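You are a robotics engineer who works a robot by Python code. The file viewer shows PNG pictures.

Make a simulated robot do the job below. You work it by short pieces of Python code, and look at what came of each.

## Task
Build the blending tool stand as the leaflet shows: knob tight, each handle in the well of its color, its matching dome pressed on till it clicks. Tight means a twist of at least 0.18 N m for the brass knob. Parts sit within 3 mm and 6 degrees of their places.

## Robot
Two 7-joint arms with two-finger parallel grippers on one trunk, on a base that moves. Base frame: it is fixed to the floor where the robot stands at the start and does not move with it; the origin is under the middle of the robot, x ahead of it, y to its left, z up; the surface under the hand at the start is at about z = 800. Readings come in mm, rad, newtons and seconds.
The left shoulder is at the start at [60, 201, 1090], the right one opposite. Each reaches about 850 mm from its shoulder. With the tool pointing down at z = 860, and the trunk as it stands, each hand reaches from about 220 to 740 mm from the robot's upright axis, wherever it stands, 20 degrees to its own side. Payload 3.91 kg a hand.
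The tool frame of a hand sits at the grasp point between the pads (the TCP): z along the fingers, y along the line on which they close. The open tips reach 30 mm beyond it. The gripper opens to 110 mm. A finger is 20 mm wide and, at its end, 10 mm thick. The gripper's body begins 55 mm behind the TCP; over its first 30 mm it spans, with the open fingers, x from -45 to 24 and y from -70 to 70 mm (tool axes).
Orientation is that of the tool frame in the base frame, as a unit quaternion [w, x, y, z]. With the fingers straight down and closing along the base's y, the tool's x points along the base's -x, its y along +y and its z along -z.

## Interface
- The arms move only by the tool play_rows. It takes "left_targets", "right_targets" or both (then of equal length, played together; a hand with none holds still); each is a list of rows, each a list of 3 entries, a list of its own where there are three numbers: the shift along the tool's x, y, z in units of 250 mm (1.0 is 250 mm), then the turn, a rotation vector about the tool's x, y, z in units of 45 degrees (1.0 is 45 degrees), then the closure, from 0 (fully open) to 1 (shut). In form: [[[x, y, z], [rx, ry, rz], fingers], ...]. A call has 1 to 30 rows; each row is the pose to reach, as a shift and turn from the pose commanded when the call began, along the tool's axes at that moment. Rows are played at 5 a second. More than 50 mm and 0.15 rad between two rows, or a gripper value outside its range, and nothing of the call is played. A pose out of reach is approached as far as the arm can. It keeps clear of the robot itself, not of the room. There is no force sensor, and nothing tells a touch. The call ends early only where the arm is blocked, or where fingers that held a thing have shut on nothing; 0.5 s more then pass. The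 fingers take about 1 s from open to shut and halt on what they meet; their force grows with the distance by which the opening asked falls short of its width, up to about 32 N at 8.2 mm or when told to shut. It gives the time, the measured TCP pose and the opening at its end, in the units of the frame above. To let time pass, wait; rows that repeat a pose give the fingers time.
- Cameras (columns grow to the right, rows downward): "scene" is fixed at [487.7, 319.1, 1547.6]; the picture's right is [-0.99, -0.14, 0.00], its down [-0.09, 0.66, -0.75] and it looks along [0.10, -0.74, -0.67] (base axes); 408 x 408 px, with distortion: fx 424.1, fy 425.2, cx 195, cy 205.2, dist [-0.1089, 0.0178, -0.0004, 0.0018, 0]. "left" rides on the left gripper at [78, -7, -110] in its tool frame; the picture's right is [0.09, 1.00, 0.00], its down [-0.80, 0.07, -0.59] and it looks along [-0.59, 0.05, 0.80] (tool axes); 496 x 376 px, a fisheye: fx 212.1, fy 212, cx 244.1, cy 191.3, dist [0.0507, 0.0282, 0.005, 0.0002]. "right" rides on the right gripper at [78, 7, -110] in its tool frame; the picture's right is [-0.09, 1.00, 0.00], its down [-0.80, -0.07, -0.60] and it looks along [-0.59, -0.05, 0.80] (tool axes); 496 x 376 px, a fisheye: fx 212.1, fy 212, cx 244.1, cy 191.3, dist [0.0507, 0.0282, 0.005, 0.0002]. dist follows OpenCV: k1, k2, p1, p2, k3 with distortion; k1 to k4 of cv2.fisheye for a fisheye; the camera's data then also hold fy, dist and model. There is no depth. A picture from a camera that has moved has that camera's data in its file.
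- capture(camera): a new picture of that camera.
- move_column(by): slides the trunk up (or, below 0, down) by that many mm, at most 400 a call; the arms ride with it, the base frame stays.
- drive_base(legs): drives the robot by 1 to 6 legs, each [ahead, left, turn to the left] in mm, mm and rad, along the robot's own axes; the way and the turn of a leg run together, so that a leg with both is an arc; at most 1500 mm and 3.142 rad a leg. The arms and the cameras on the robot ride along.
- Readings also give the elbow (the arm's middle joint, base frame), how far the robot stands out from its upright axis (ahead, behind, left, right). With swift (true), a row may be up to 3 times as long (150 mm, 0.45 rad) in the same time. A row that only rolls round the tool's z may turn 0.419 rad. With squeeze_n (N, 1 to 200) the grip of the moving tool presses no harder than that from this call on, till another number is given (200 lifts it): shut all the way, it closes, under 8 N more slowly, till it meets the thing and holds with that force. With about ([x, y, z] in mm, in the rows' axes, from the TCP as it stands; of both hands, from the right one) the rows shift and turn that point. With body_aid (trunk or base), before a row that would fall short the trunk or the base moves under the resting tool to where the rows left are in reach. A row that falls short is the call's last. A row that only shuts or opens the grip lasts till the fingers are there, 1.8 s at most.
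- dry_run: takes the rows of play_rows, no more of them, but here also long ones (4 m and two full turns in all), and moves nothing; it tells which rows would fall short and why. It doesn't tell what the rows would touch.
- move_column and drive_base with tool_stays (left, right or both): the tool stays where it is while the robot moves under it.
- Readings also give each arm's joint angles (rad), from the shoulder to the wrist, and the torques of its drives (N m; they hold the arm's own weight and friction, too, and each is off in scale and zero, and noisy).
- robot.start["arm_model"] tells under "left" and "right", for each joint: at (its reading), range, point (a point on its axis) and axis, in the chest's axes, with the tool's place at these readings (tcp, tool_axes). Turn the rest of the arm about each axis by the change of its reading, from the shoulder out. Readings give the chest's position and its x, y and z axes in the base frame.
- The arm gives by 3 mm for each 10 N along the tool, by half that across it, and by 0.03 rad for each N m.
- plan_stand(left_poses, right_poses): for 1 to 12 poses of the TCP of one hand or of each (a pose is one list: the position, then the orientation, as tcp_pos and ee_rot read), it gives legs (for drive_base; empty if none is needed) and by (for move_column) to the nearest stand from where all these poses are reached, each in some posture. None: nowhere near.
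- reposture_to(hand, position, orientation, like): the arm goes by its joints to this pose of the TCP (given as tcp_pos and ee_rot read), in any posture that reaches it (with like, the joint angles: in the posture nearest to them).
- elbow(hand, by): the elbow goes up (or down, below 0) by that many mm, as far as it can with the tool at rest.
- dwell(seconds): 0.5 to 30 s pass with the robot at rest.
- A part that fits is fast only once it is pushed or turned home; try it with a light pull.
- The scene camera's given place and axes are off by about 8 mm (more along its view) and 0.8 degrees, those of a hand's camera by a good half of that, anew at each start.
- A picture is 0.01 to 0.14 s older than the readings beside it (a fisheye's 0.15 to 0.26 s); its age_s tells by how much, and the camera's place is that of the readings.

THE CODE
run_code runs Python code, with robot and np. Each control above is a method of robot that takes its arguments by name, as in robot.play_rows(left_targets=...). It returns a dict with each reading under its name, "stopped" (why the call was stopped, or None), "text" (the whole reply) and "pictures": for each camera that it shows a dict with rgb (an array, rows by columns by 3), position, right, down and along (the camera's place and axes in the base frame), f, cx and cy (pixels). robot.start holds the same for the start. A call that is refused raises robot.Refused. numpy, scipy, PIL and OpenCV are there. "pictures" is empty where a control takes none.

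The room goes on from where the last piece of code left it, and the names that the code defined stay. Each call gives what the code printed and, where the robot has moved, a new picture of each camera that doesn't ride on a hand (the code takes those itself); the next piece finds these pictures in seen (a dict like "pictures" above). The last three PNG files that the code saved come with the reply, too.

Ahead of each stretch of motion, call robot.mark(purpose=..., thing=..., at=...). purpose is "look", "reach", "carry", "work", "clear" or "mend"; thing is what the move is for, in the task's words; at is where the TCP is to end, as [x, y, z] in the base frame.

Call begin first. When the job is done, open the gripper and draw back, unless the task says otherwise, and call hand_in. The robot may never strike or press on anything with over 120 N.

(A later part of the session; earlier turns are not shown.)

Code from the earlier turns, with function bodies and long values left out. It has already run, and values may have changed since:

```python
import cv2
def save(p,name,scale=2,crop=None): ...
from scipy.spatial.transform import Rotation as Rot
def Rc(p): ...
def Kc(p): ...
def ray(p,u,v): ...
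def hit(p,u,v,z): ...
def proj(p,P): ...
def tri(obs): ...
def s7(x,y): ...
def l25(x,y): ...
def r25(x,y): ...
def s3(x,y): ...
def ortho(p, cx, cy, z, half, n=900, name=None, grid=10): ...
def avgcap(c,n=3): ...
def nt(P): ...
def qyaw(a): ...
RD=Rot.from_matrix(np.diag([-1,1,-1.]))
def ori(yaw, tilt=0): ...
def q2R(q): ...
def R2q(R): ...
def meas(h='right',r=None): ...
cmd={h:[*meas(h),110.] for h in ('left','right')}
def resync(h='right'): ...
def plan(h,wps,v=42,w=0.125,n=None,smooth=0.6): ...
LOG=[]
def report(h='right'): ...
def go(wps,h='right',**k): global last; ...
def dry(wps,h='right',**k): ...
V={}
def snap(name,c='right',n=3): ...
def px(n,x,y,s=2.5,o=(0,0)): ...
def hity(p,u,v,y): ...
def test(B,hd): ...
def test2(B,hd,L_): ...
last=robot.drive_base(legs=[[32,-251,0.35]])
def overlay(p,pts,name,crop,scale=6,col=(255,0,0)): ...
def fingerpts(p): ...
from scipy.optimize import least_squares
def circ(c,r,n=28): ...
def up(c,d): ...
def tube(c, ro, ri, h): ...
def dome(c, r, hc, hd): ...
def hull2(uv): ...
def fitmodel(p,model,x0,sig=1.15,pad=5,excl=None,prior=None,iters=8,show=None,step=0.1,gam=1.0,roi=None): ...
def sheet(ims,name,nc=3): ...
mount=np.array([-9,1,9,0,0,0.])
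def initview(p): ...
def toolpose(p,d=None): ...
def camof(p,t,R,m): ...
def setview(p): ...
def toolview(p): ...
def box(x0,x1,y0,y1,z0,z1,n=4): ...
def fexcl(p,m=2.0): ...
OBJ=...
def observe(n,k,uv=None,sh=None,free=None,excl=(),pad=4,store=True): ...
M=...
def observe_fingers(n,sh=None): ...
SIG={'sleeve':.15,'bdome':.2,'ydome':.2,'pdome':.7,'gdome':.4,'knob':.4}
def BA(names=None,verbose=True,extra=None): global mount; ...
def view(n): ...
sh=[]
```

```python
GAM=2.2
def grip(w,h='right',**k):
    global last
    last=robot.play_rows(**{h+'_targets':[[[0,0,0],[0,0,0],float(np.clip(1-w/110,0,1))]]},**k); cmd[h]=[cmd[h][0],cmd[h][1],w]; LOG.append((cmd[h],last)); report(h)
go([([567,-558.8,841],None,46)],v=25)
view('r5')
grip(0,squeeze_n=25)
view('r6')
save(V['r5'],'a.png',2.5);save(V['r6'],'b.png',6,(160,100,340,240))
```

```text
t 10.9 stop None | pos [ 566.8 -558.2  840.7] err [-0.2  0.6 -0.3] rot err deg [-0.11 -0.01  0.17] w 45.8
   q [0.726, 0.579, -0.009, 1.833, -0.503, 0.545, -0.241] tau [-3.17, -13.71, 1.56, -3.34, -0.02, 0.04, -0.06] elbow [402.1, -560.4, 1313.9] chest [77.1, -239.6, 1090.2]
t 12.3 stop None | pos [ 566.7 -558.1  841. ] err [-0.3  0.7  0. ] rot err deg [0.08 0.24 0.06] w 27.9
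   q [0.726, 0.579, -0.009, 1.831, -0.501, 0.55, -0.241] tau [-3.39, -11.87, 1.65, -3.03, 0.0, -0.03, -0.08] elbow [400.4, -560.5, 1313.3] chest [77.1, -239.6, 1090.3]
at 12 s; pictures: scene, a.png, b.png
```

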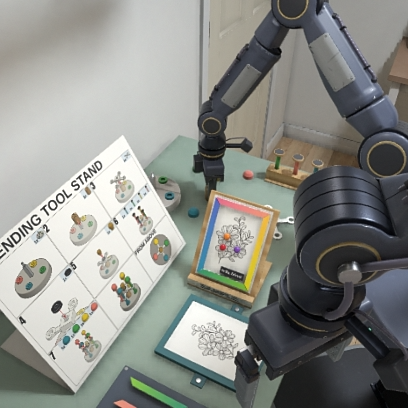

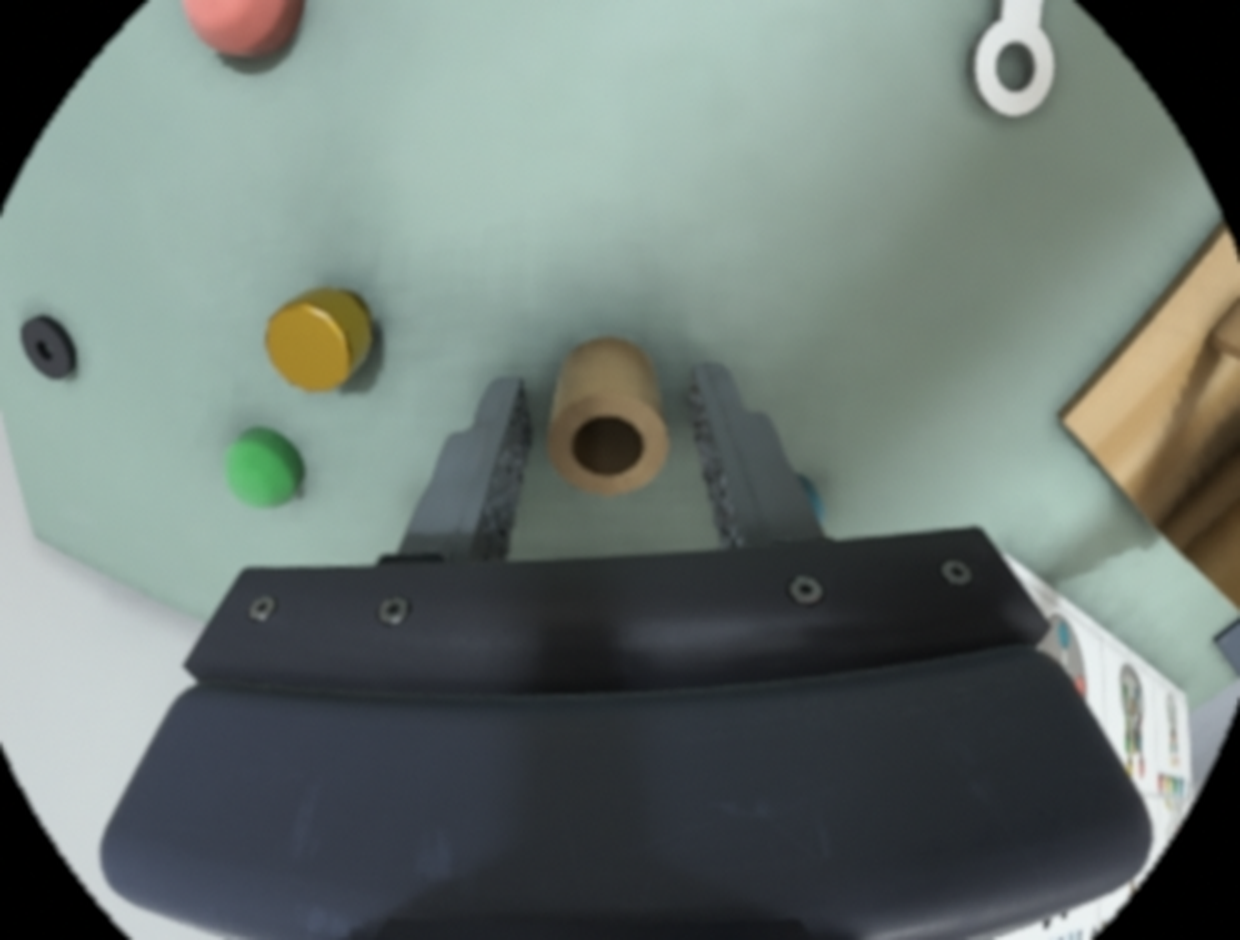

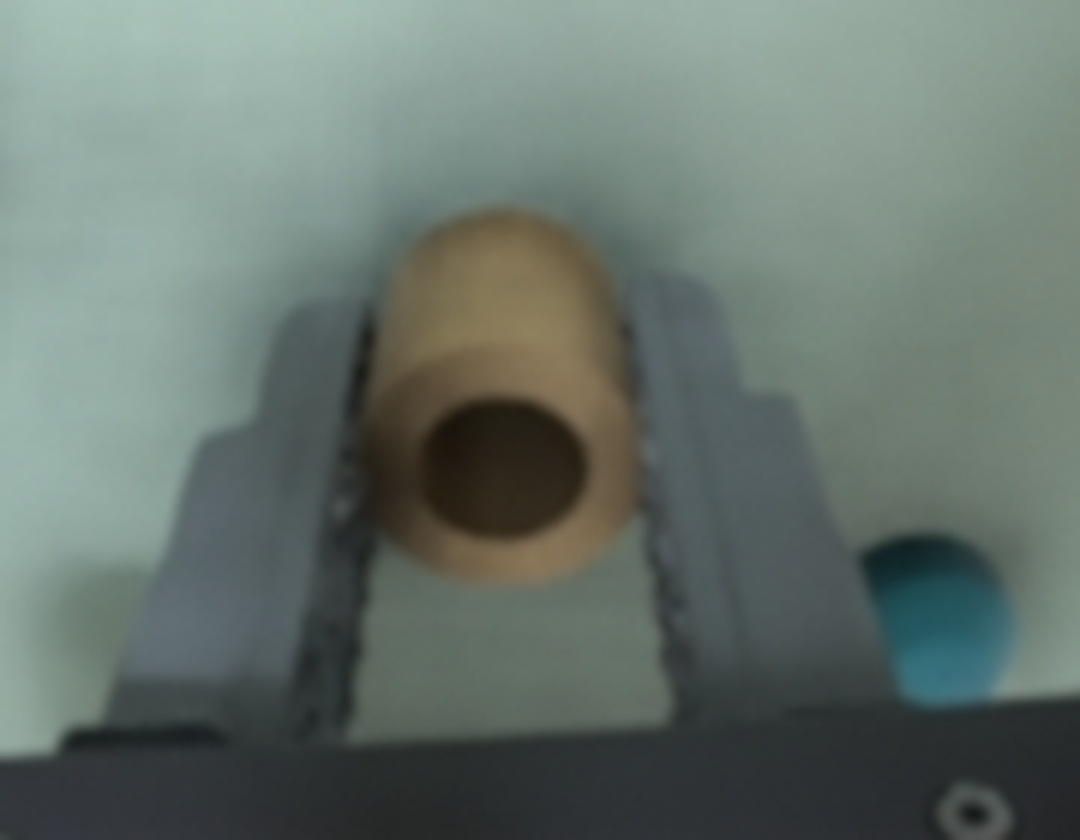

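```python
robot.mark(purpose='carry',thing='wooden sleeve',at=[718,-533,866])
go([([580,-556,950],ori(5),None),([718,-532.7,990],ori(-20),None)])
view('r7')
save(V['r7'],'a.png',2.5);save(V['r7'],'b.png',8,(170,60,320,200))
```

```text
t 14.6 stop None | pos [ 717.9 -531.7  989.8] err [-0.1  1.  -0.2] rot err deg [ 0.25  0.07 -0.04] w 28.0
   q [0.494, 0.628, -0.002, 1.183, -0.328, 1.178, 0.304] tau [-4.29, -15.78, 2.15, -5.95, 0.11, -0.01, -0.08] elbow [427.6, -520.4, 1315.4] chest [77.5, -239.4, 1090.5]
at 15 s; pictures: scene, a.png, b.png
```

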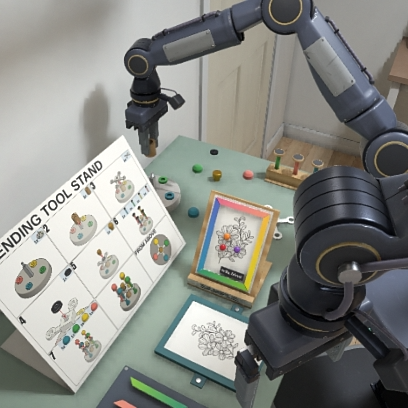

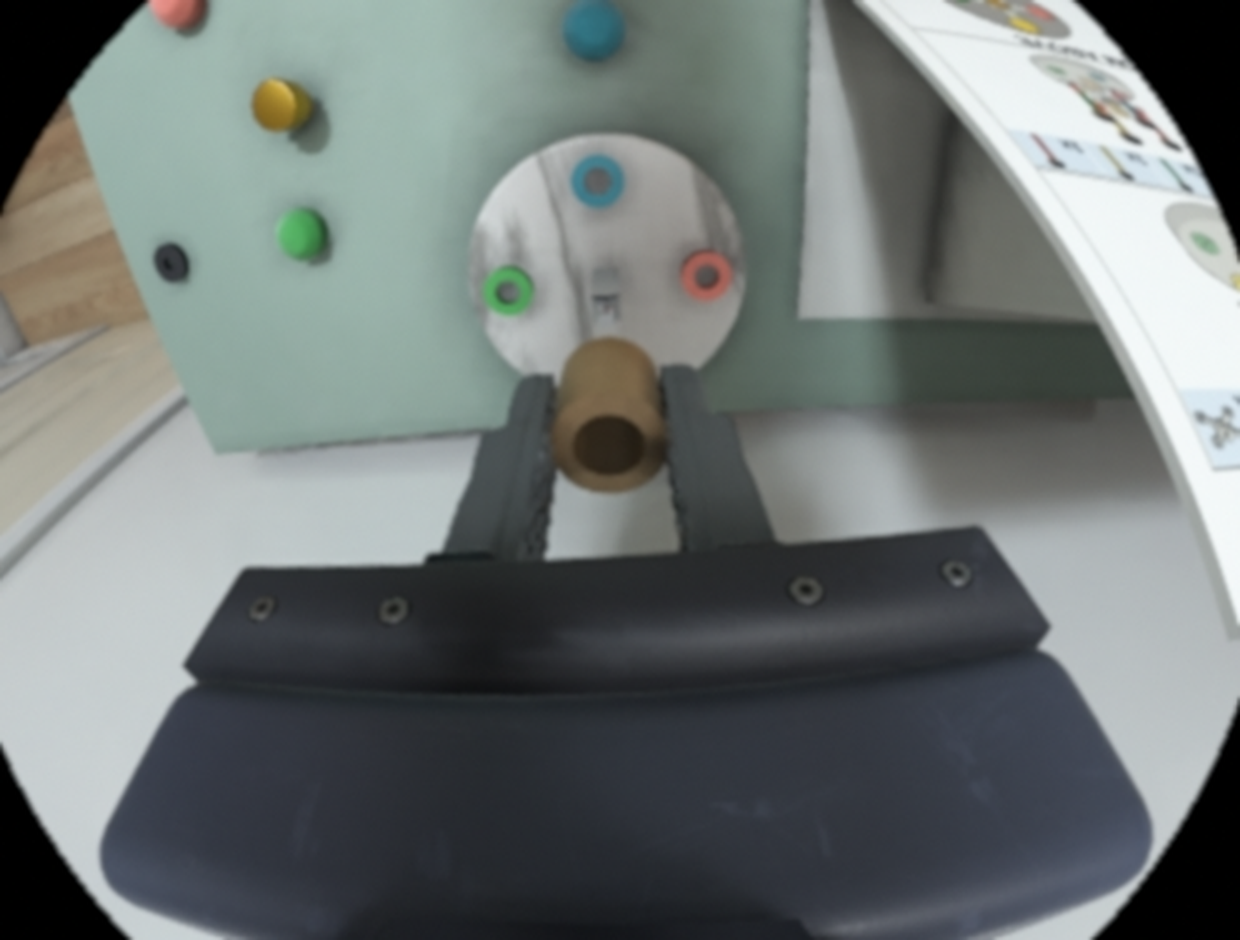

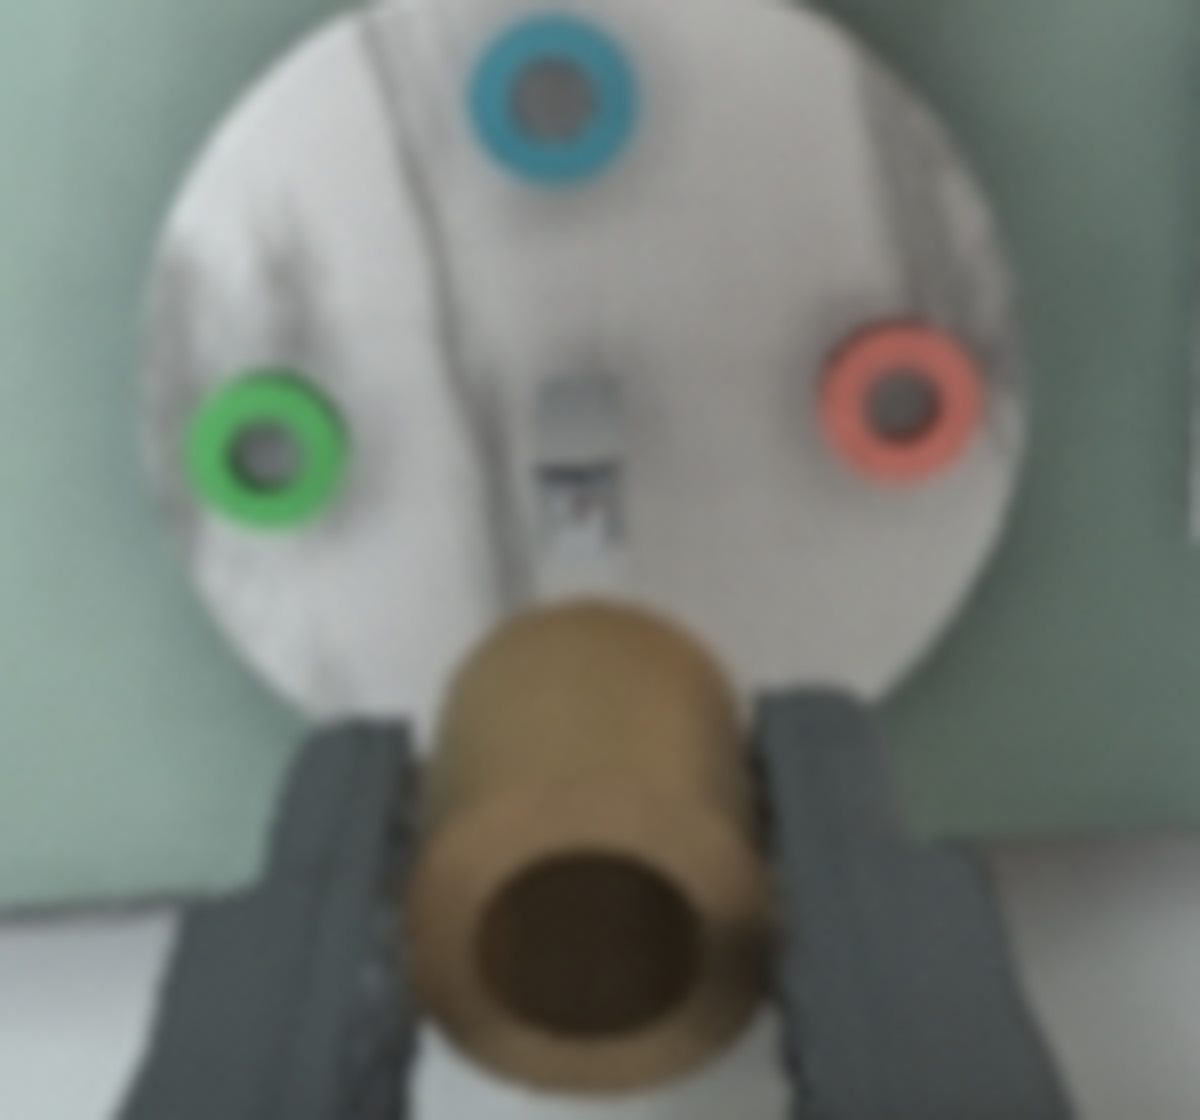

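```python
sh=[]
OBJ['sleeve'][2]=[14.9,9,36]
for n in ('r3','r4','r5'): observe(n,'sleeve',sh=sh,free=[0,1,2])
observe('r5','knob',(307,347),sh,[0,1]);observe('r5','washer',(47,348),sh,[0,1]);observe('r5','c3',(1015,67),sh,[0,1,2],excl=[[(390,0),(425,0),(425,12),(390,12)]])
observe('r4','washer',(123,315),sh,[0,1])
for k in 'gbp': observe('r7',k+'well',sh=sh,free=[0,1],pad=3)
observe('r7','bdome',sh=sh,free=[0]);observe('r7','knob',(272,105),sh,[0,1,2,3]);observe('r7','washer',(170,264),sh,[0,1])
V['r2']['obs'].pop('knob');V['r4']['fobs'].pop(1);SIG['gdome']=.8
observe_fingers('r5',sh)
sheet(sh,'a.png',4);BA()
for n in V:
    if n[0]=='r' and 'cmd' in V[n]:
        p=V[n]; t,R=toolpose(p); print(n,'tcp',p['tcp']-t,'pic',p['tpic']-t,'cmd',p['cmd'][0]-t,'rot cmd',np.degrees((p['cmd'][1]*R.inv()).as_rotvec()),'rot read',np.degrees((p['Rt']*R.inv()).as_rotvec()))
```

```text
r3 sleeve [ 567.35 -558.56   14.81    9.07   37.29] z 834.1 rms 2.7
r4 sleeve [ 567.07 -558.56   14.89    9.07   35.89] z 834.1 rms 2.8
r5 sleeve [ 566.69 -558.7    14.98    9.06   35.04] z 834.1 rms 2.4
r5 knob [ 558.86 -642.64   12.86   14.79] z 819.8 rms 6.8
r5 washer [ 574.25 -761.07   12.49    4.45] z 810.4 rms 4.5
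r5 c3 [ 447.71 -471.51   12.68    6.71    4.81] z 800.9 rms 2.6
r4 washer [ 578.87 -765.74   12.5     4.5 ] z 810.4 rms 4.3
r7 gwell [ 700.67 -579.08   14.06    8.58] z 830.2 rms 7.9
r7 bwell [ 671.85 -516.46   12.45    6.84] z 830.1 rms 1.9
r7 pwell [ 735.93 -486.46   12.4     6.73] z 830.2 rms 2.1
r7 bdome [ 604.77 -488.23   15.11] z 797.8 rms 1.6
r7 knob [ 557.19 -642.63   12.64   16.21   11.92   26.68] z 819.8 rms 5.5
r7 washer [ 581.6  -766.07   12.58    4.69] z 810.4 rms 3.2
r5 -1 [-0.13 -0.53  9.62] 1.2074146796356535
r5 1 [-2.33  1.4  11.95] 1.7488593402405987
r0 d [-0.53 -1.2   0.51 -0.08 -0.07  0.12] {'gdome': (-0.4, 0.2)}
   finger -1 [0.   0.24]
   finger 1 [0.26 0.03]
r1 d [-0.39 -1.18 -0.33 -0.01 -0.08  0.03] {'gdome': (0.2, 0.5), 'pdome': (0.1, 0.4), 'gh': (-0.4, -0.0)}
   finger -1 [-0.03  0.18]
   finger 1 [0.17 0.65]
r2 d [-0.22  0.46 -0.19  0.11  0.1   0.09] {'gdome': (-0.0, 0.6), 'pwell': (0.1, -0.4)}
   finger -1 [-0.06  0.3 ]
   finger 1 [0.17 0.27]
r3 d [ 0.21 -0.38 -0.49  0.01 -0.04  0.12] {}
   finger -1 [0.17 0.23]
r4 d [ 0.34 -0.08  0.44  0.28  0.12 -0.84] {'gdome': (0.3, -0.6), 'washer': (-0.0, -0.4)}
   finger -1 [0.29 0.15]
r5 d [ 0.04 -0.08 -0.01 -0.28 -0.11  0.33] {}
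   finger -1 [0.17 0.12]
   finger 1 [-1.04 -2.09]
r7 d [-0.3   0.23  0.07  0.06  0.07  0.06] {'gwell': (-0.1, 1.0)}
cost 131.4727042524634 dof 156 mount [-7.62 -1.63  6.13 -0.22  0.08 -0.87] +- [0.53 0.5  0.67 0.15 0.17 0.13] wo,pre [ 0.65 -0.56 -1.25  0.02]
sleeve [ 566.66 -558.92  833.91] [0.57 0.4  1.01]
knob [ 557.34 -641.02  824.5 ] [0.67 0.7  1.32]
washer [ 579.69 -771.22  805.73] [0.85 1.39 1.6 ]
gdome [ 619.86 -678.7   797.04] [1.22 1.24 1.19]
bdome [ 602.47 -488.19  797.03] [0.71 0.5  1.17]
pdome [ 470.98 -670.71  797.03] [0.98 1.16 1.2 ]
ydome [ 364.03 -210.12  797.03] [1.13 1.06 1.19]
gwell [ 700.61 -579.47  830.29] [0.8  0.63 1.2 ]
ywell [ 764.28 -549.36  830.24] [0.97 0.7  1.21]
pwell [ 734.2  -485.71  830.31] [0.9  0.61 1.21]
bwell [ 670.45 -515.84  830.18] [0.72 0.52 1.19]
c1 [ 350.83 -498.82  801.97] [0.79 0.87 1.14]
c2 [ 386.47 -437.96  801.97] [0.79 0.81 1.14]
c3 [ 446.62 -473.96  801.95] [0.64 0.58 1.11]
c4 [ 411.01 -534.33  801.95] [0.77 0.79 1.14]
gh [ 391.17 -673.87  887.05] [0.93 1.39 1.75]
ph [ 341.09 -657.54  887.1 ] [0.92 1.36 1.74]
bh [ 289.53 -639.85  887.1 ] [0.96 1.37 1.75]
yh [ 238.   -621.96  887.09] [1.02 1.42 1.75]
r1 tcp [0.6  1.64 0.58] pic [0.17 0.71 0.08] cmd [ 0.8   1.54 -1.32] rot cmd [0.14 0.02 0.06] rot read [ 0.01  0.08 -0.03]
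r2 tcp [ 0.5  -0.49  0.64] pic [-0.05 -0.43 -0.26] cmd [ 0.5  -0.49  0.64] rot cmd [-0.12 -0.11 -0.14] rot read [-0.11 -0.1  -0.09]
r3 tcp [0.56 0.4  0.06] pic [-0.99  0.35  0.91] cmd [-0.54 -0.4   0.76] rot cmd [-0.05 -0.06 -0.17] rot read [-0.01  0.04 -0.12]
r4 tcp [ 0.   -0.   -0.02] pic [-0.68  0.16 -0.86] cmd [-0.2  -1.1   0.08] rot cmd [-0.02 -0.18  0.56] rot read [-0.28 -0.12  0.84]
r5 tcp [0.65 0.14 0.42] pic [-0.73  0.02 -0.39] cmd [ 0.85 -0.46  0.72] rot cmd [ 0.38  0.19 -0.46] rot read [ 0.28  0.11 -0.33]
r6 tcp [ 0.25  0.16 -0.2 ] pic [-0.25 -0.16  0.2 ] cmd [ 0.55 -0.54 -0.2 ] rot cmd [ 0.05 -0.14 -0.13] rot read [0. 0. 0.]
r7 tcp [ 0.59  0.36 -0.03] pic [ 0.   -0.83 -0.11] cmd [ 0.69 -0.64  0.17] rot cmd [-0.23 -0.06 -0.11] rot read [-0.06 -0.07 -0.06]
at 15 s; pictures: a.png
```

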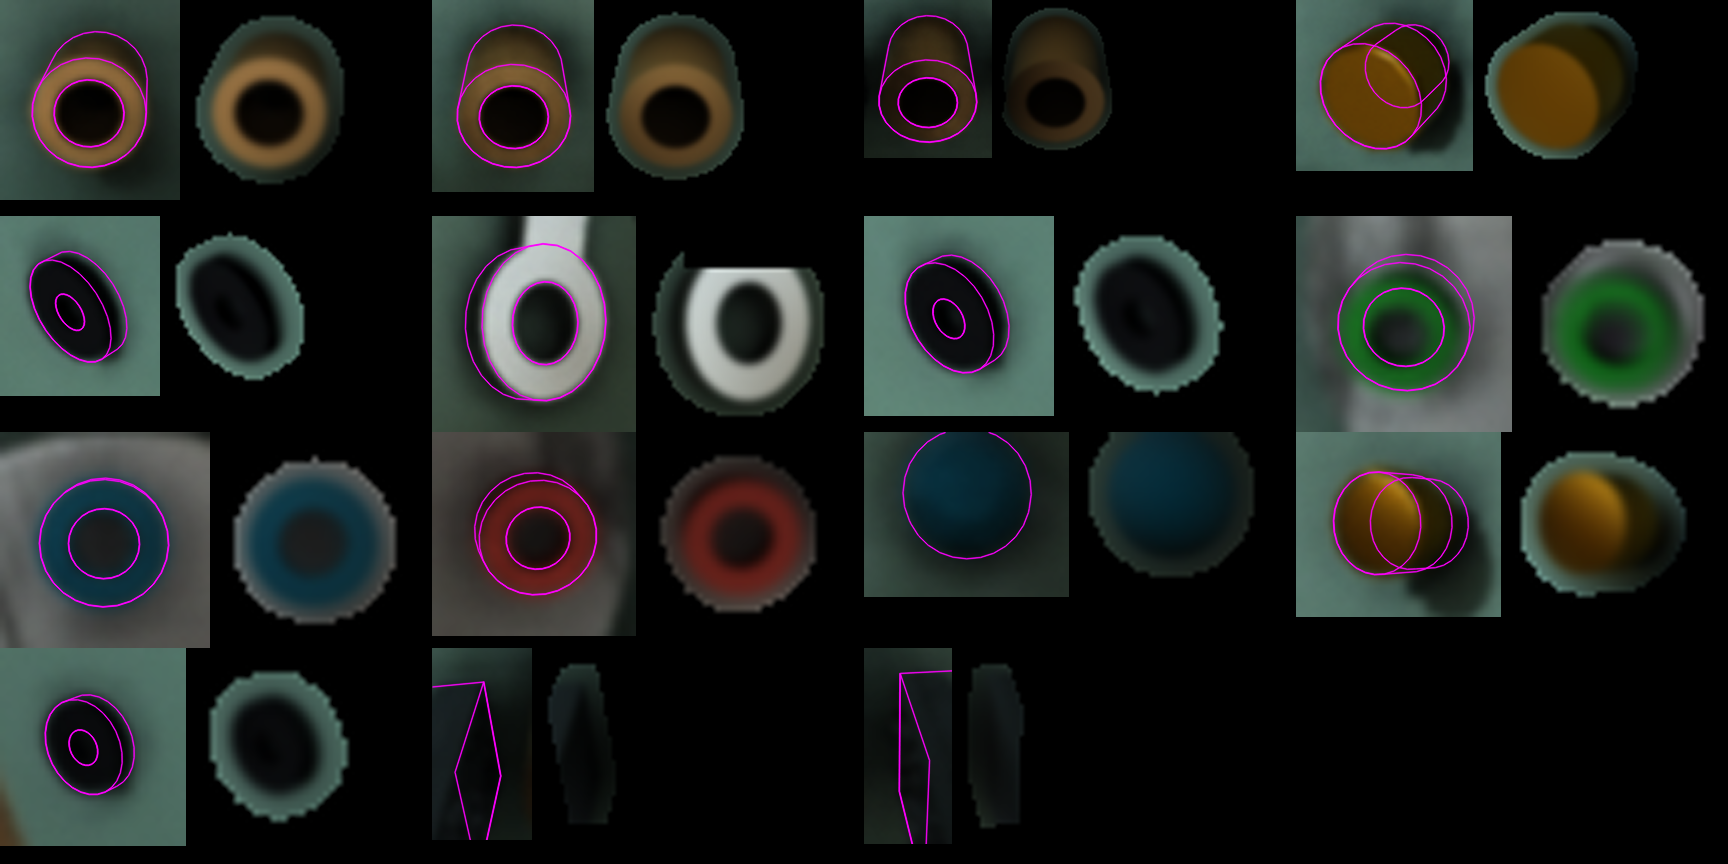

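```python
AM=robot.start['arm_model']
def FK(q,h='right',jac=False):
    m=AM[h]; R=Rot.identity(); t=np.zeros(3); ax=[];pt=[]
    for i in range(7):
        a=np.array(m['axis'][i]);a=a/np.linalg.norm(a); P=np.array(m['point'][i]); ax.append(R.apply(a)); pt.append(R.apply(P)+t)
        Ri=Rot.from_rotvec(a*(q[i]-m['at'][i])); t=t+R.apply(P-Ri.apply(P)); R=R*Ri
    Rb=Rot.from_euler('z',0.3487); cb=np.array([77.2,-239.6,1090.2])
    tcp=R.apply(m['tcp'])+t
    if jac: return np.array([np.r_[Rb.apply(np.cross(a,tcp-P))/1000,Rb.apply(a)] for a,P in zip(ax,pt)]).T
    return cb+Rb.apply(tcp),Rb*R*Rot.from_matrix(np.array(m['tool_axes']).T)
for c,r in LOG:
    t,R=FK(r['right_joint angles']); print(t-c[0],np.degrees((R*c[1].inv()).as_rotvec()),r['chest axes'])
V['r5']['fobs'].pop(1)
for k in 'gbpy': OBJ[k+'well'][2]=[12.5,6.75,7.5]
sh=[]
for n,ks in (('r7','gbp'),('r3','gb'),('r2','gbpy'),('r1','b')):
    for k in ks: observe(n,k+'well',sh=sh,pad=3)
BA(verbose=False)
def standc():
    K={k:OBJ[k+'well'][0] for k in 'gbpy'}; c=np.mean(list(K.values()),0); a=K['y']-K['b'];b=K['p']-K['g']
    return c,np.degrees(np.arctan2(a[1]-b[0],a[0]+b[1])),(np.linalg.norm(a)+np.linalg.norm(b))/4
print(standc())
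p=V['r7'];t,R=toolpose(p);print(t,p['d'])
t5,R5=toolpose(V['r5']); inh=R5.inv().apply(OBJ['sleeve'][0]-t5); print('in hand before',inh)
def held(n,mod,x0,sh=None,**k):
    # frame: tool origin, z up (as if tool pointed down with yaw 0)
    q=dict(V[n]); q.update(camof(q,np.zeros(3),k.pop('R',RD),mount)); return fitmodel(q,mod,x0,sig=1.0,gam=GAM,show=sh,**k)
for n in ('r5','r6','r7'): print(n,held(n,lambda x:tube([x[0],x[1],x[2]],15,9.05,35.5),[0,0,-7],sh,pad=2))
print(fitmodel(p,lambda x:[[circ([x[0],x[1],823],x[2],60)]],[717.5,-532.6,75],sig=1,gam=GAM,show=sh,excl=fexcl(p)+[[(220,132),(268,132),(268,200),(220,200)],hull2(proj(p,circ([717.5,-532.6,823],70)))[1]]))
sheet(sh,'a.png',4)
for a in [(300,448),(450,432)]: print([nt(hit(*px('r7',*a),z)) for z in (0,100,797)])
for a in [(850,410),(1080,400),(215,453)]: print([nt(hit(*px('r7',*a),z)) for z in (0,100,797)])
print(nt(hit(*px('r7',799,319),797)),nt(hit(*px('r7',808,10),797)))
```

```text
[0.35 2.38 2.08] [-0.   -0.1   0.13] [[0.9399, 0.3416, -0.0015], [-0.3416, 0.9399, 0.0006], [0.0016, 0.0, 1.0]]
[0.13 1.3  1.73] [-0.21 -0.15  0.29] [[0.9398, 0.3416, -0.0015], [-0.3416, 0.9398, 0.0007], [0.0017, -0.0002, 1.0]]
[-0.72  2.28  2.35] [-0.06 -0.18  0.22] [[0.9398, 0.3416, -0.0015], [-0.3416, 0.9398, 0.0007], [0.0017, -0.0001, 1.0]]
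[-0.91  2.02  2.64] [-0.05  0.01  0.09] [[0.9399, 0.3416, -0.0015], [-0.3416, 0.9399, 0.0007], [0.0016, -0.0001, 1.0]]
[-2.14  1.68  1.84] [ 0.15 -0.13  0.08] [[0.9399, 0.3416, -0.0019], [-0.3416, 0.9399, 0.0006], [0.002, 0.0001, 1.0]]
r7 gwell [ 700.72 -580.27] z 830.3 rms 8.2
r7 bwell [ 670.27 -516.17] z 830.2 rms 2.0
r7 pwell [ 734.41 -485.74] z 830.3 rms 2.1
r3 gwell [ 701.1  -579.55] z 830.3 rms 3.1
r3 bwell [ 670.49 -515.86] z 830.2 rms 1.6
r2 gwell [ 700.65 -579.56] z 830.3 rms 6.9
r2 bwell [ 669.79 -516.05] z 830.2 rms 2.7
r2 pwell [ 733.21 -485.77] z 830.3 rms 3.5
r2 ywell [ 764.09 -549.18] z 830.2 rms 7.4
r1 bwell [ 669.98 -515.94] z 830.2 rms 5.5
cost 76.66240053163182 dof 154 mount [-8.03 -1.21  6.85 -0.19  0.01 -0.68] +- [0.55 0.51 0.72 0.15 0.17 0.13] wo,pre [ 0.31 -0.37 -0.64  0.03]
(array([ 717.6 , -532.87,  830.55]), np.float64(-19.602335220881816), np.float64(49.8590859856685))
[ 717.08 -531.96  989.49] [-0.52  0.33 -0.27  0.03  0.11  0.12]
in hand before [-0.85 -0.5   6.97]
r5 (array([ 0.53, -0.5 , -6.55]), np.float64(2.4182786372991747))
r6 (array([ 1.27,  0.02, -7.96]), np.float64(3.2873521511662904))
r7 (array([ 1.28,  0.1 , -8.16]), np.float64(7.865432403045576))
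(array([ 715.15, -533.16,   72.91]), np.float64(7.504580712446871))
[array([ 1418.52, -1127.54,     0.  ]), array([ 1360.62, -1047.2 ,   100.  ]), array([ 957.07, -487.22,  797.  ])]
[array([1412.55, -686.2 ,    0.  ]), array([1355.2 , -646.25,  100.  ]), array([ 955.46, -367.74,  797.  ])]
[array([1420.43,  304.69,    0.  ]), array([1362.35,  253.98,  100.  ]), array([957.59, -99.49, 797.  ])]
[array([1409.48, 1064.09,    0.  ]), array([1352.41,  943.89,  100.  ]), array([954.63, 106.1 , 797.  ])]
[array([ 1405.7 , -1430.01,     0.  ]), array([ 1348.97, -1321.99,   100.  ]), array([ 953.6, -569.1,  797. ])]
[ 892.89 -143.02  797.  ] [ 723.81 -145.84  797.  ]
at 15 s; pictures: none, as the robot has not moved
```

```python
C,YAW,_=standc()
def sideview(p,c,z0,z1,half=25,k=8,rng=None):
    d=np.r_[np.array(c[:2])-p['position'][:2],0]; d/=np.linalg.norm(d); l=np.array([-d[1],d[0],0])
    ss,zz=np.meshgrid(np.linspace(half,-half,int(2*half*k)),np.linspace(z1,z0,int((z1-z0)*k)))
    P=np.r_[c[:2],0]+ss[...,None]*l+zz[...,None]*np.array([0,0,1.]); m=proj(p,P).astype(np.float32)
    o=cv2.remap(np.asarray(p['rgb']).astype(np.float32),m[...,0],m[...,1],cv2.INTER_CUBIC); lo,hi=rng or np.percentile(o,[.5,99.5]); o=np.clip((o-lo)/(hi-lo)*255,0,255).astype(np.uint8)
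    for z in range(int(z0//10*10),int(z1),10):
        y=int((z1-z)*k); cv2.line(o,(0,y),(60,y),(255,0,0),1); cv2.circle(o,(int(half*k),y),2,(255,0,0),-1); cv2.putText(o,str(z),(2,y-2),0,.5,(255,0,0),1)
    return o
sheet([sideview(V['r2'],C,810,910),sideview(V['r7'],C,810,910),sideview(V['l0'],hit(*px('l0',179,543),888),810,910),sideview(V['s0'],hit(*s7(88,308),888),810,910)],'b.png',4)
sheet(sh[-4:],'a.png',4)
```

```text
at 15 s; pictures: b.png
```

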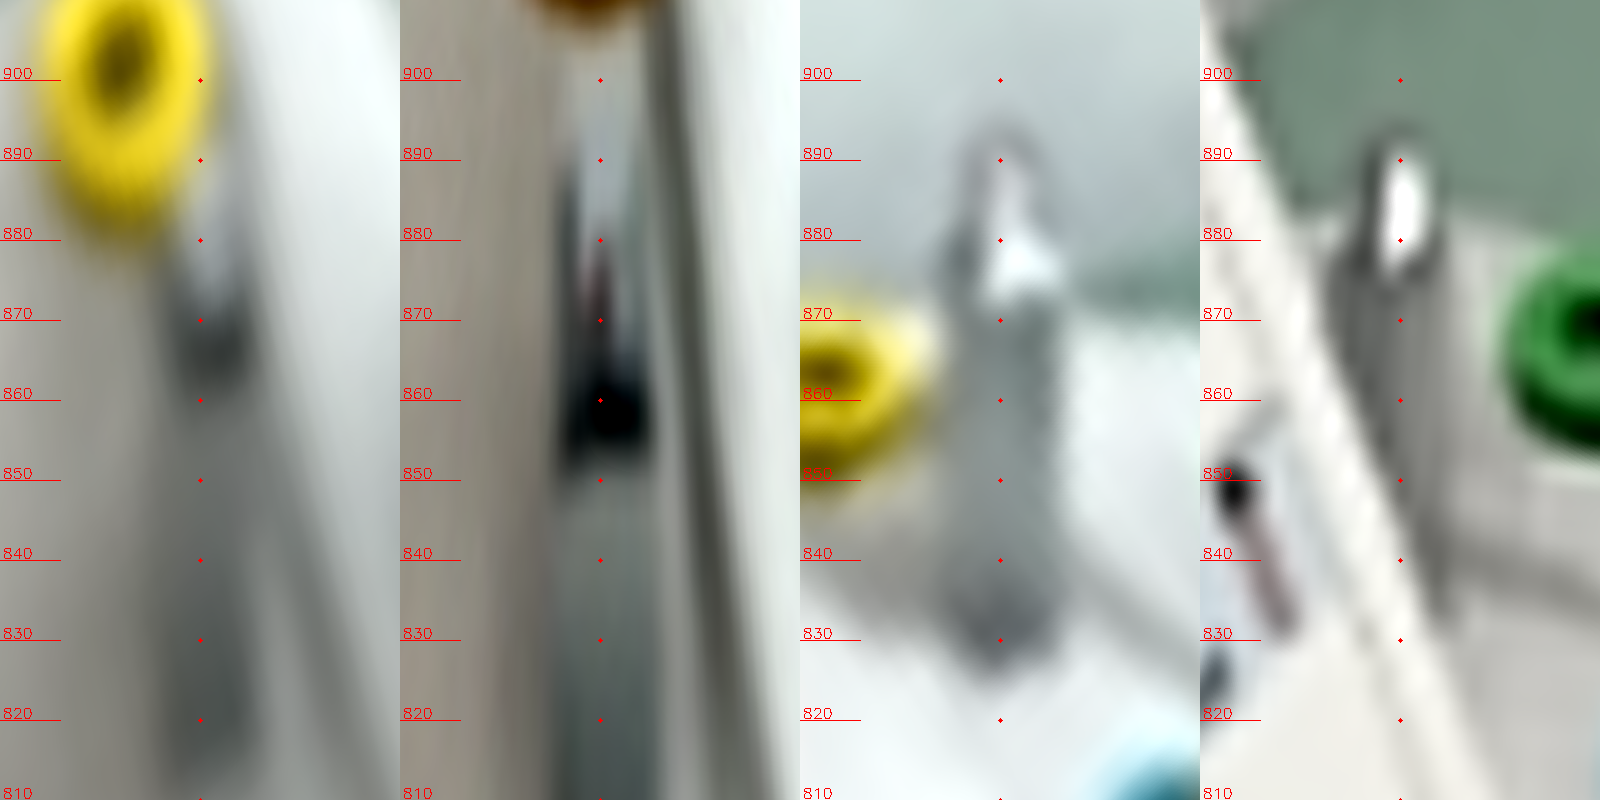

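```python
def view(n):
    robot.capture(camera='right'); p=snap(n); initview(p); p['q']=last['right_joint angles']; return p
go([([717.7,-533.2,921],None,None)],v=22)
p=view('r8'); sh=[]
for k in 'gbp': observe('r8',k+'well',sh=sh,pad=3,free=[0,2])
observe('r8','knob',sh=sh,free=[0,1]);observe('r8','washer',sh=sh)
BA(verbose=False);print(standc(),toolpose(p)[0],p['d'])
print(held('r8',lambda x:tube([x[0],x[1],x[2]],15,9.05,35.5),[0,0,-7],sh,pad=2))
save(p,'a.png',2.5);sheet(sh,'b.png')
```

```text
t 16.8 stop None | pos [ 717.5 -531.8  922.1] err [-0.2  1.4  1.1] rot err deg [ 0.09 -0.13  0.19] w 28.0
   q [0.524, 0.728, -0.019, 1.227, -0.332, 1.026, 0.309] tau [-4.65, -16.84, 1.67, -5.61, -0.03, -0.05, -0.04] elbow [446.8, -522.4, 1291.2] chest [77.5, -239.5, 1090.5]
r8 gwell [ 700.74 -579.74   12.33    8.42] z 830.6 rms 7.6
r8 bwell [ 670.36 -516.13   12.5     8.12] z 830.5 rms 2.5
r8 pwell [ 733.92 -485.72   12.38    7.29] z 830.5 rms 3.5
r8 knob [ 558.34 -640.22   12.57   13.94] z 824.1 rms 8.5
r8 washer [ 580.94 -769.42] z 805.2 rms 5.2
cost 79.2299612443779 dof 164 mount [-8.05 -1.16  6.83 -0.18  0.02 -0.67] +- [0.53 0.49 0.71 0.15 0.16 0.12] wo,pre [ 0.31 -0.29 -0.62  0.03]
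(array([ 717.48, -532.84,  830.64]), np.float64(-19.546342754161707), np.float64(49.87924973182233)) [ 717.99 -532.13  921.88] [ 0.16  0.09  0.4  -0.1   0.07 -0.09]
(array([ 0.9 , -0.05, -7.39]), np.float64(7.510572283342197))
at 17 s; pictures: scene, a.png, b.png
```

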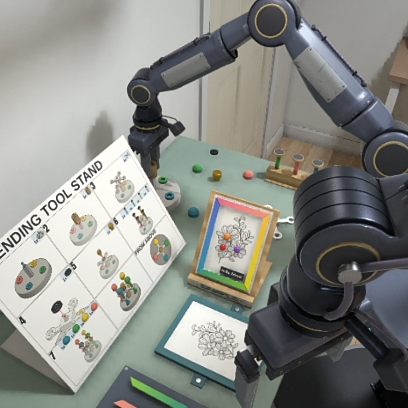

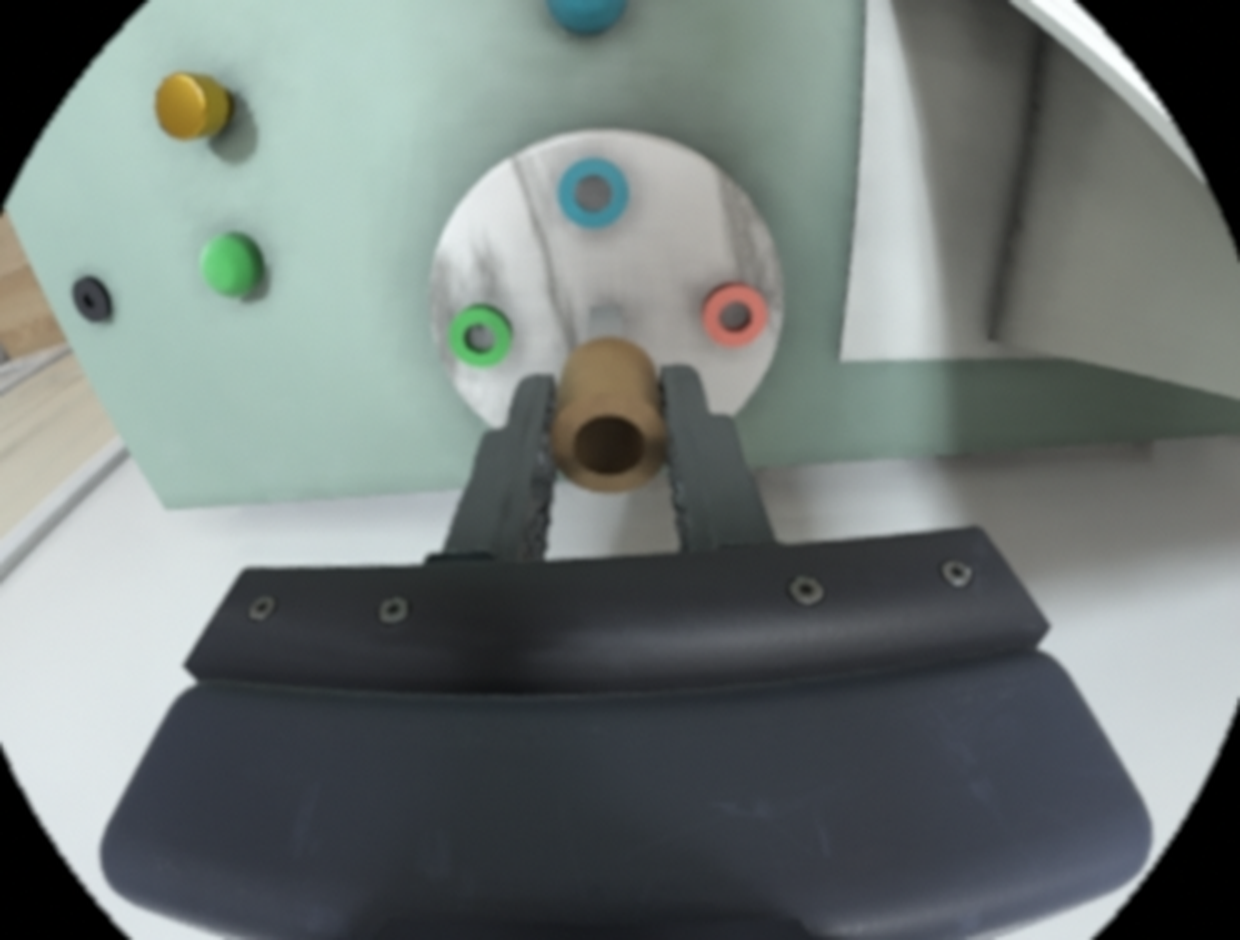

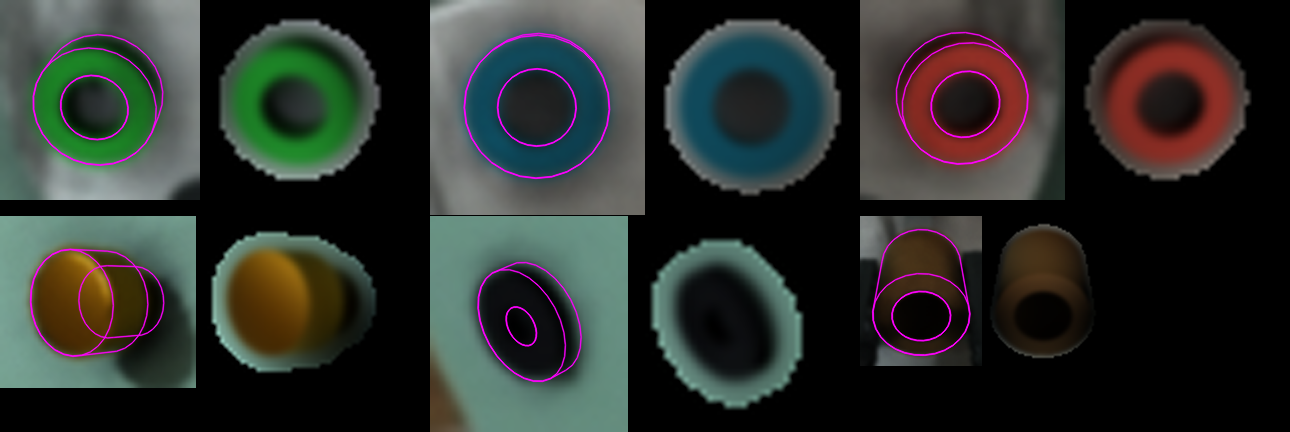

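```python
go([([716.6,-533.5,917],None,None),([716.6,-533.5,902],None,None)],v=6,smooth=.2)
p=view('r9'); sh=[]
for k in 'gbp': observe('r9',k+'well',sh=sh,pad=3)
print(held('r9',lambda x:tube([x[0],x[1],x[2]],15,9.05,35.5),[0,0,-7],sh,pad=2))
save(p,'a.png',5,(130,40,360,230))
```

```text
t 18.2 stop None | pos [ 716.1 -531.9  902.7] err [-0.5  1.6  0.7] rot err deg [ 0.11 -0.02  0.19] w 28.0
   q [0.534, 0.757, -0.024, 1.239, -0.333, 0.984, 0.311] tau [-4.23, -16.32, 1.98, -5.81, 0.04, 0.02, -0.12] elbow [454.0, -523.7, 1280.1] chest [77.6, -239.5, 1090.5]
r9 gwell [ 700.35 -580.25] z 830.7 rms 7.3
r9 bwell [ 670.16 -517.  ] z 830.6 rms 1.7
r9 pwell [ 733.59 -486.55] z 830.6 rms 3.2
(array([ 0.82, -0.02, -7.4 ]), np.float64(9.101369294333237))
at 18 s; pictures: scene, a.png
```

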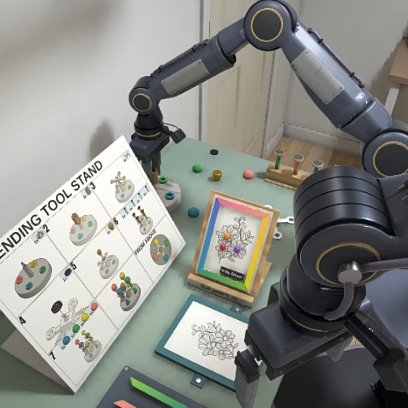

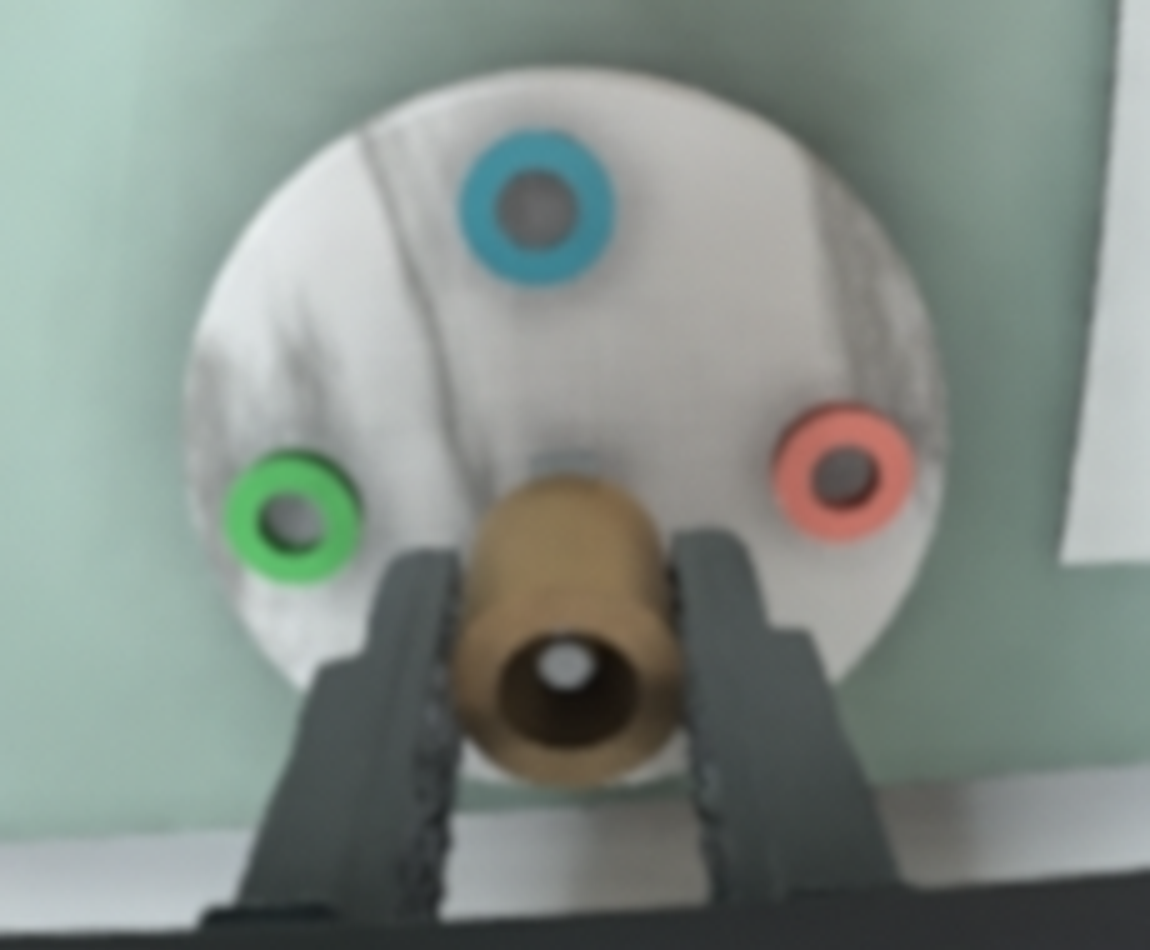

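```python
go([([716.6,-533.7,865],None,None)],v=12)
p=view('r10'); sh=[]
for k in 'gbp': observe('r10',k+'well',sh=sh,pad=3)
print(held('r10',lambda x:tube([x[0],x[1],x[2]],15,9.05,35.5),[0,0,-7],sh,pad=2,excl=[[(228,163),(260,163),(260,215),(228,215)]]))
save(p,'a.png',6,(130,50,360,230))
```

```text
t 19.7 stop None | pos [ 717.6 -532.6  867.7] err [1.  1.1 2.7] rot err deg [-0.02 -0.11  0.19] w 28.0
   q [0.546, 0.822, -0.033, 1.234, -0.337, 0.918, 0.312] tau [-4.75, -14.04, 1.35, -4.13, 0.06, -0.22, -0.04] elbow [467.6, -525.4, 1264.8] chest [77.2, -239.4, 1090.6]
r10 gwell [ 700.95 -580.9 ] z 830.7 rms 5.7
r10 bwell [ 670.37 -516.76] z 830.6 rms 1.9
r10 pwell [ 734.45 -486.09] z 830.6 rms 2.9
(array([  2.36,  -0.07, -10.92]), np.float64(2.640359817684911))
at 20 s; pictures: scene, a.png
```

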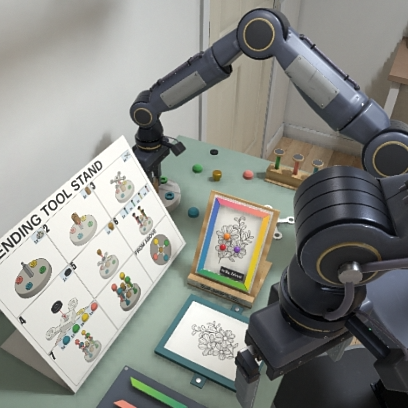

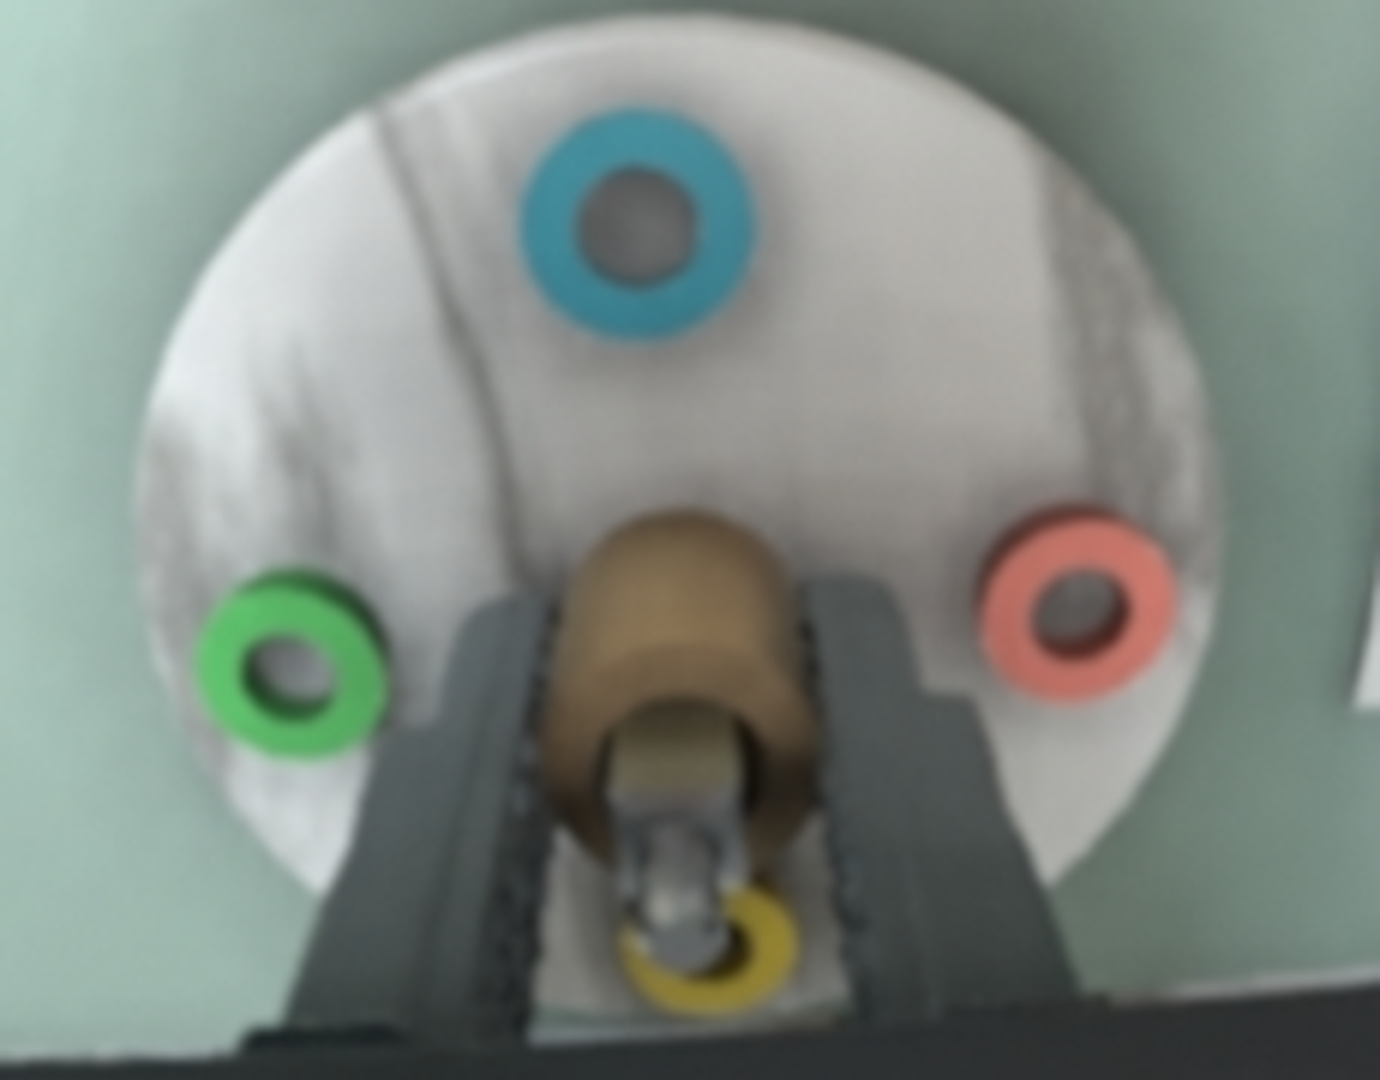

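```python
robot.mark(purpose='clear',thing='wooden sleeve',at=[716,-534,935])
grip(46)
p=view('r11')
wp=[([716.6,-533.7,945],None,None),([560,-520,950],ori(-5),52),([398.7,-486.8,880],ori(14.5),52)]
dry(wp+[([398.7,-486.8,833],None,None)])
for k in 'bp': observe('r11',k+'well',pad=3)
save(p,'a.png',8,(180,110,320,230))
```

```text
t 20.5 stop None | pos [ 717.4 -531.9  865. ] err [0.8 1.8 0. ] rot err deg [-0.    0.    0.19] w 46.1
   q [0.546, 0.826, -0.035, 1.236, -0.339, 0.916, 0.314] tau [-4.51, -17.37, 1.82, -5.07, 0.02, -0.03, -0.1] elbow [466.5, -524.2, 1261.3] chest [77.7, -239.5, 1090.4]
14 every row is in reach
r11 bwell [ 670.45 -517.07] z 830.6 rms 1.9
r11 pwell [ 733.8  -486.48] z 830.6 rms 2.9
at 21 s; pictures: scene, a.png
```

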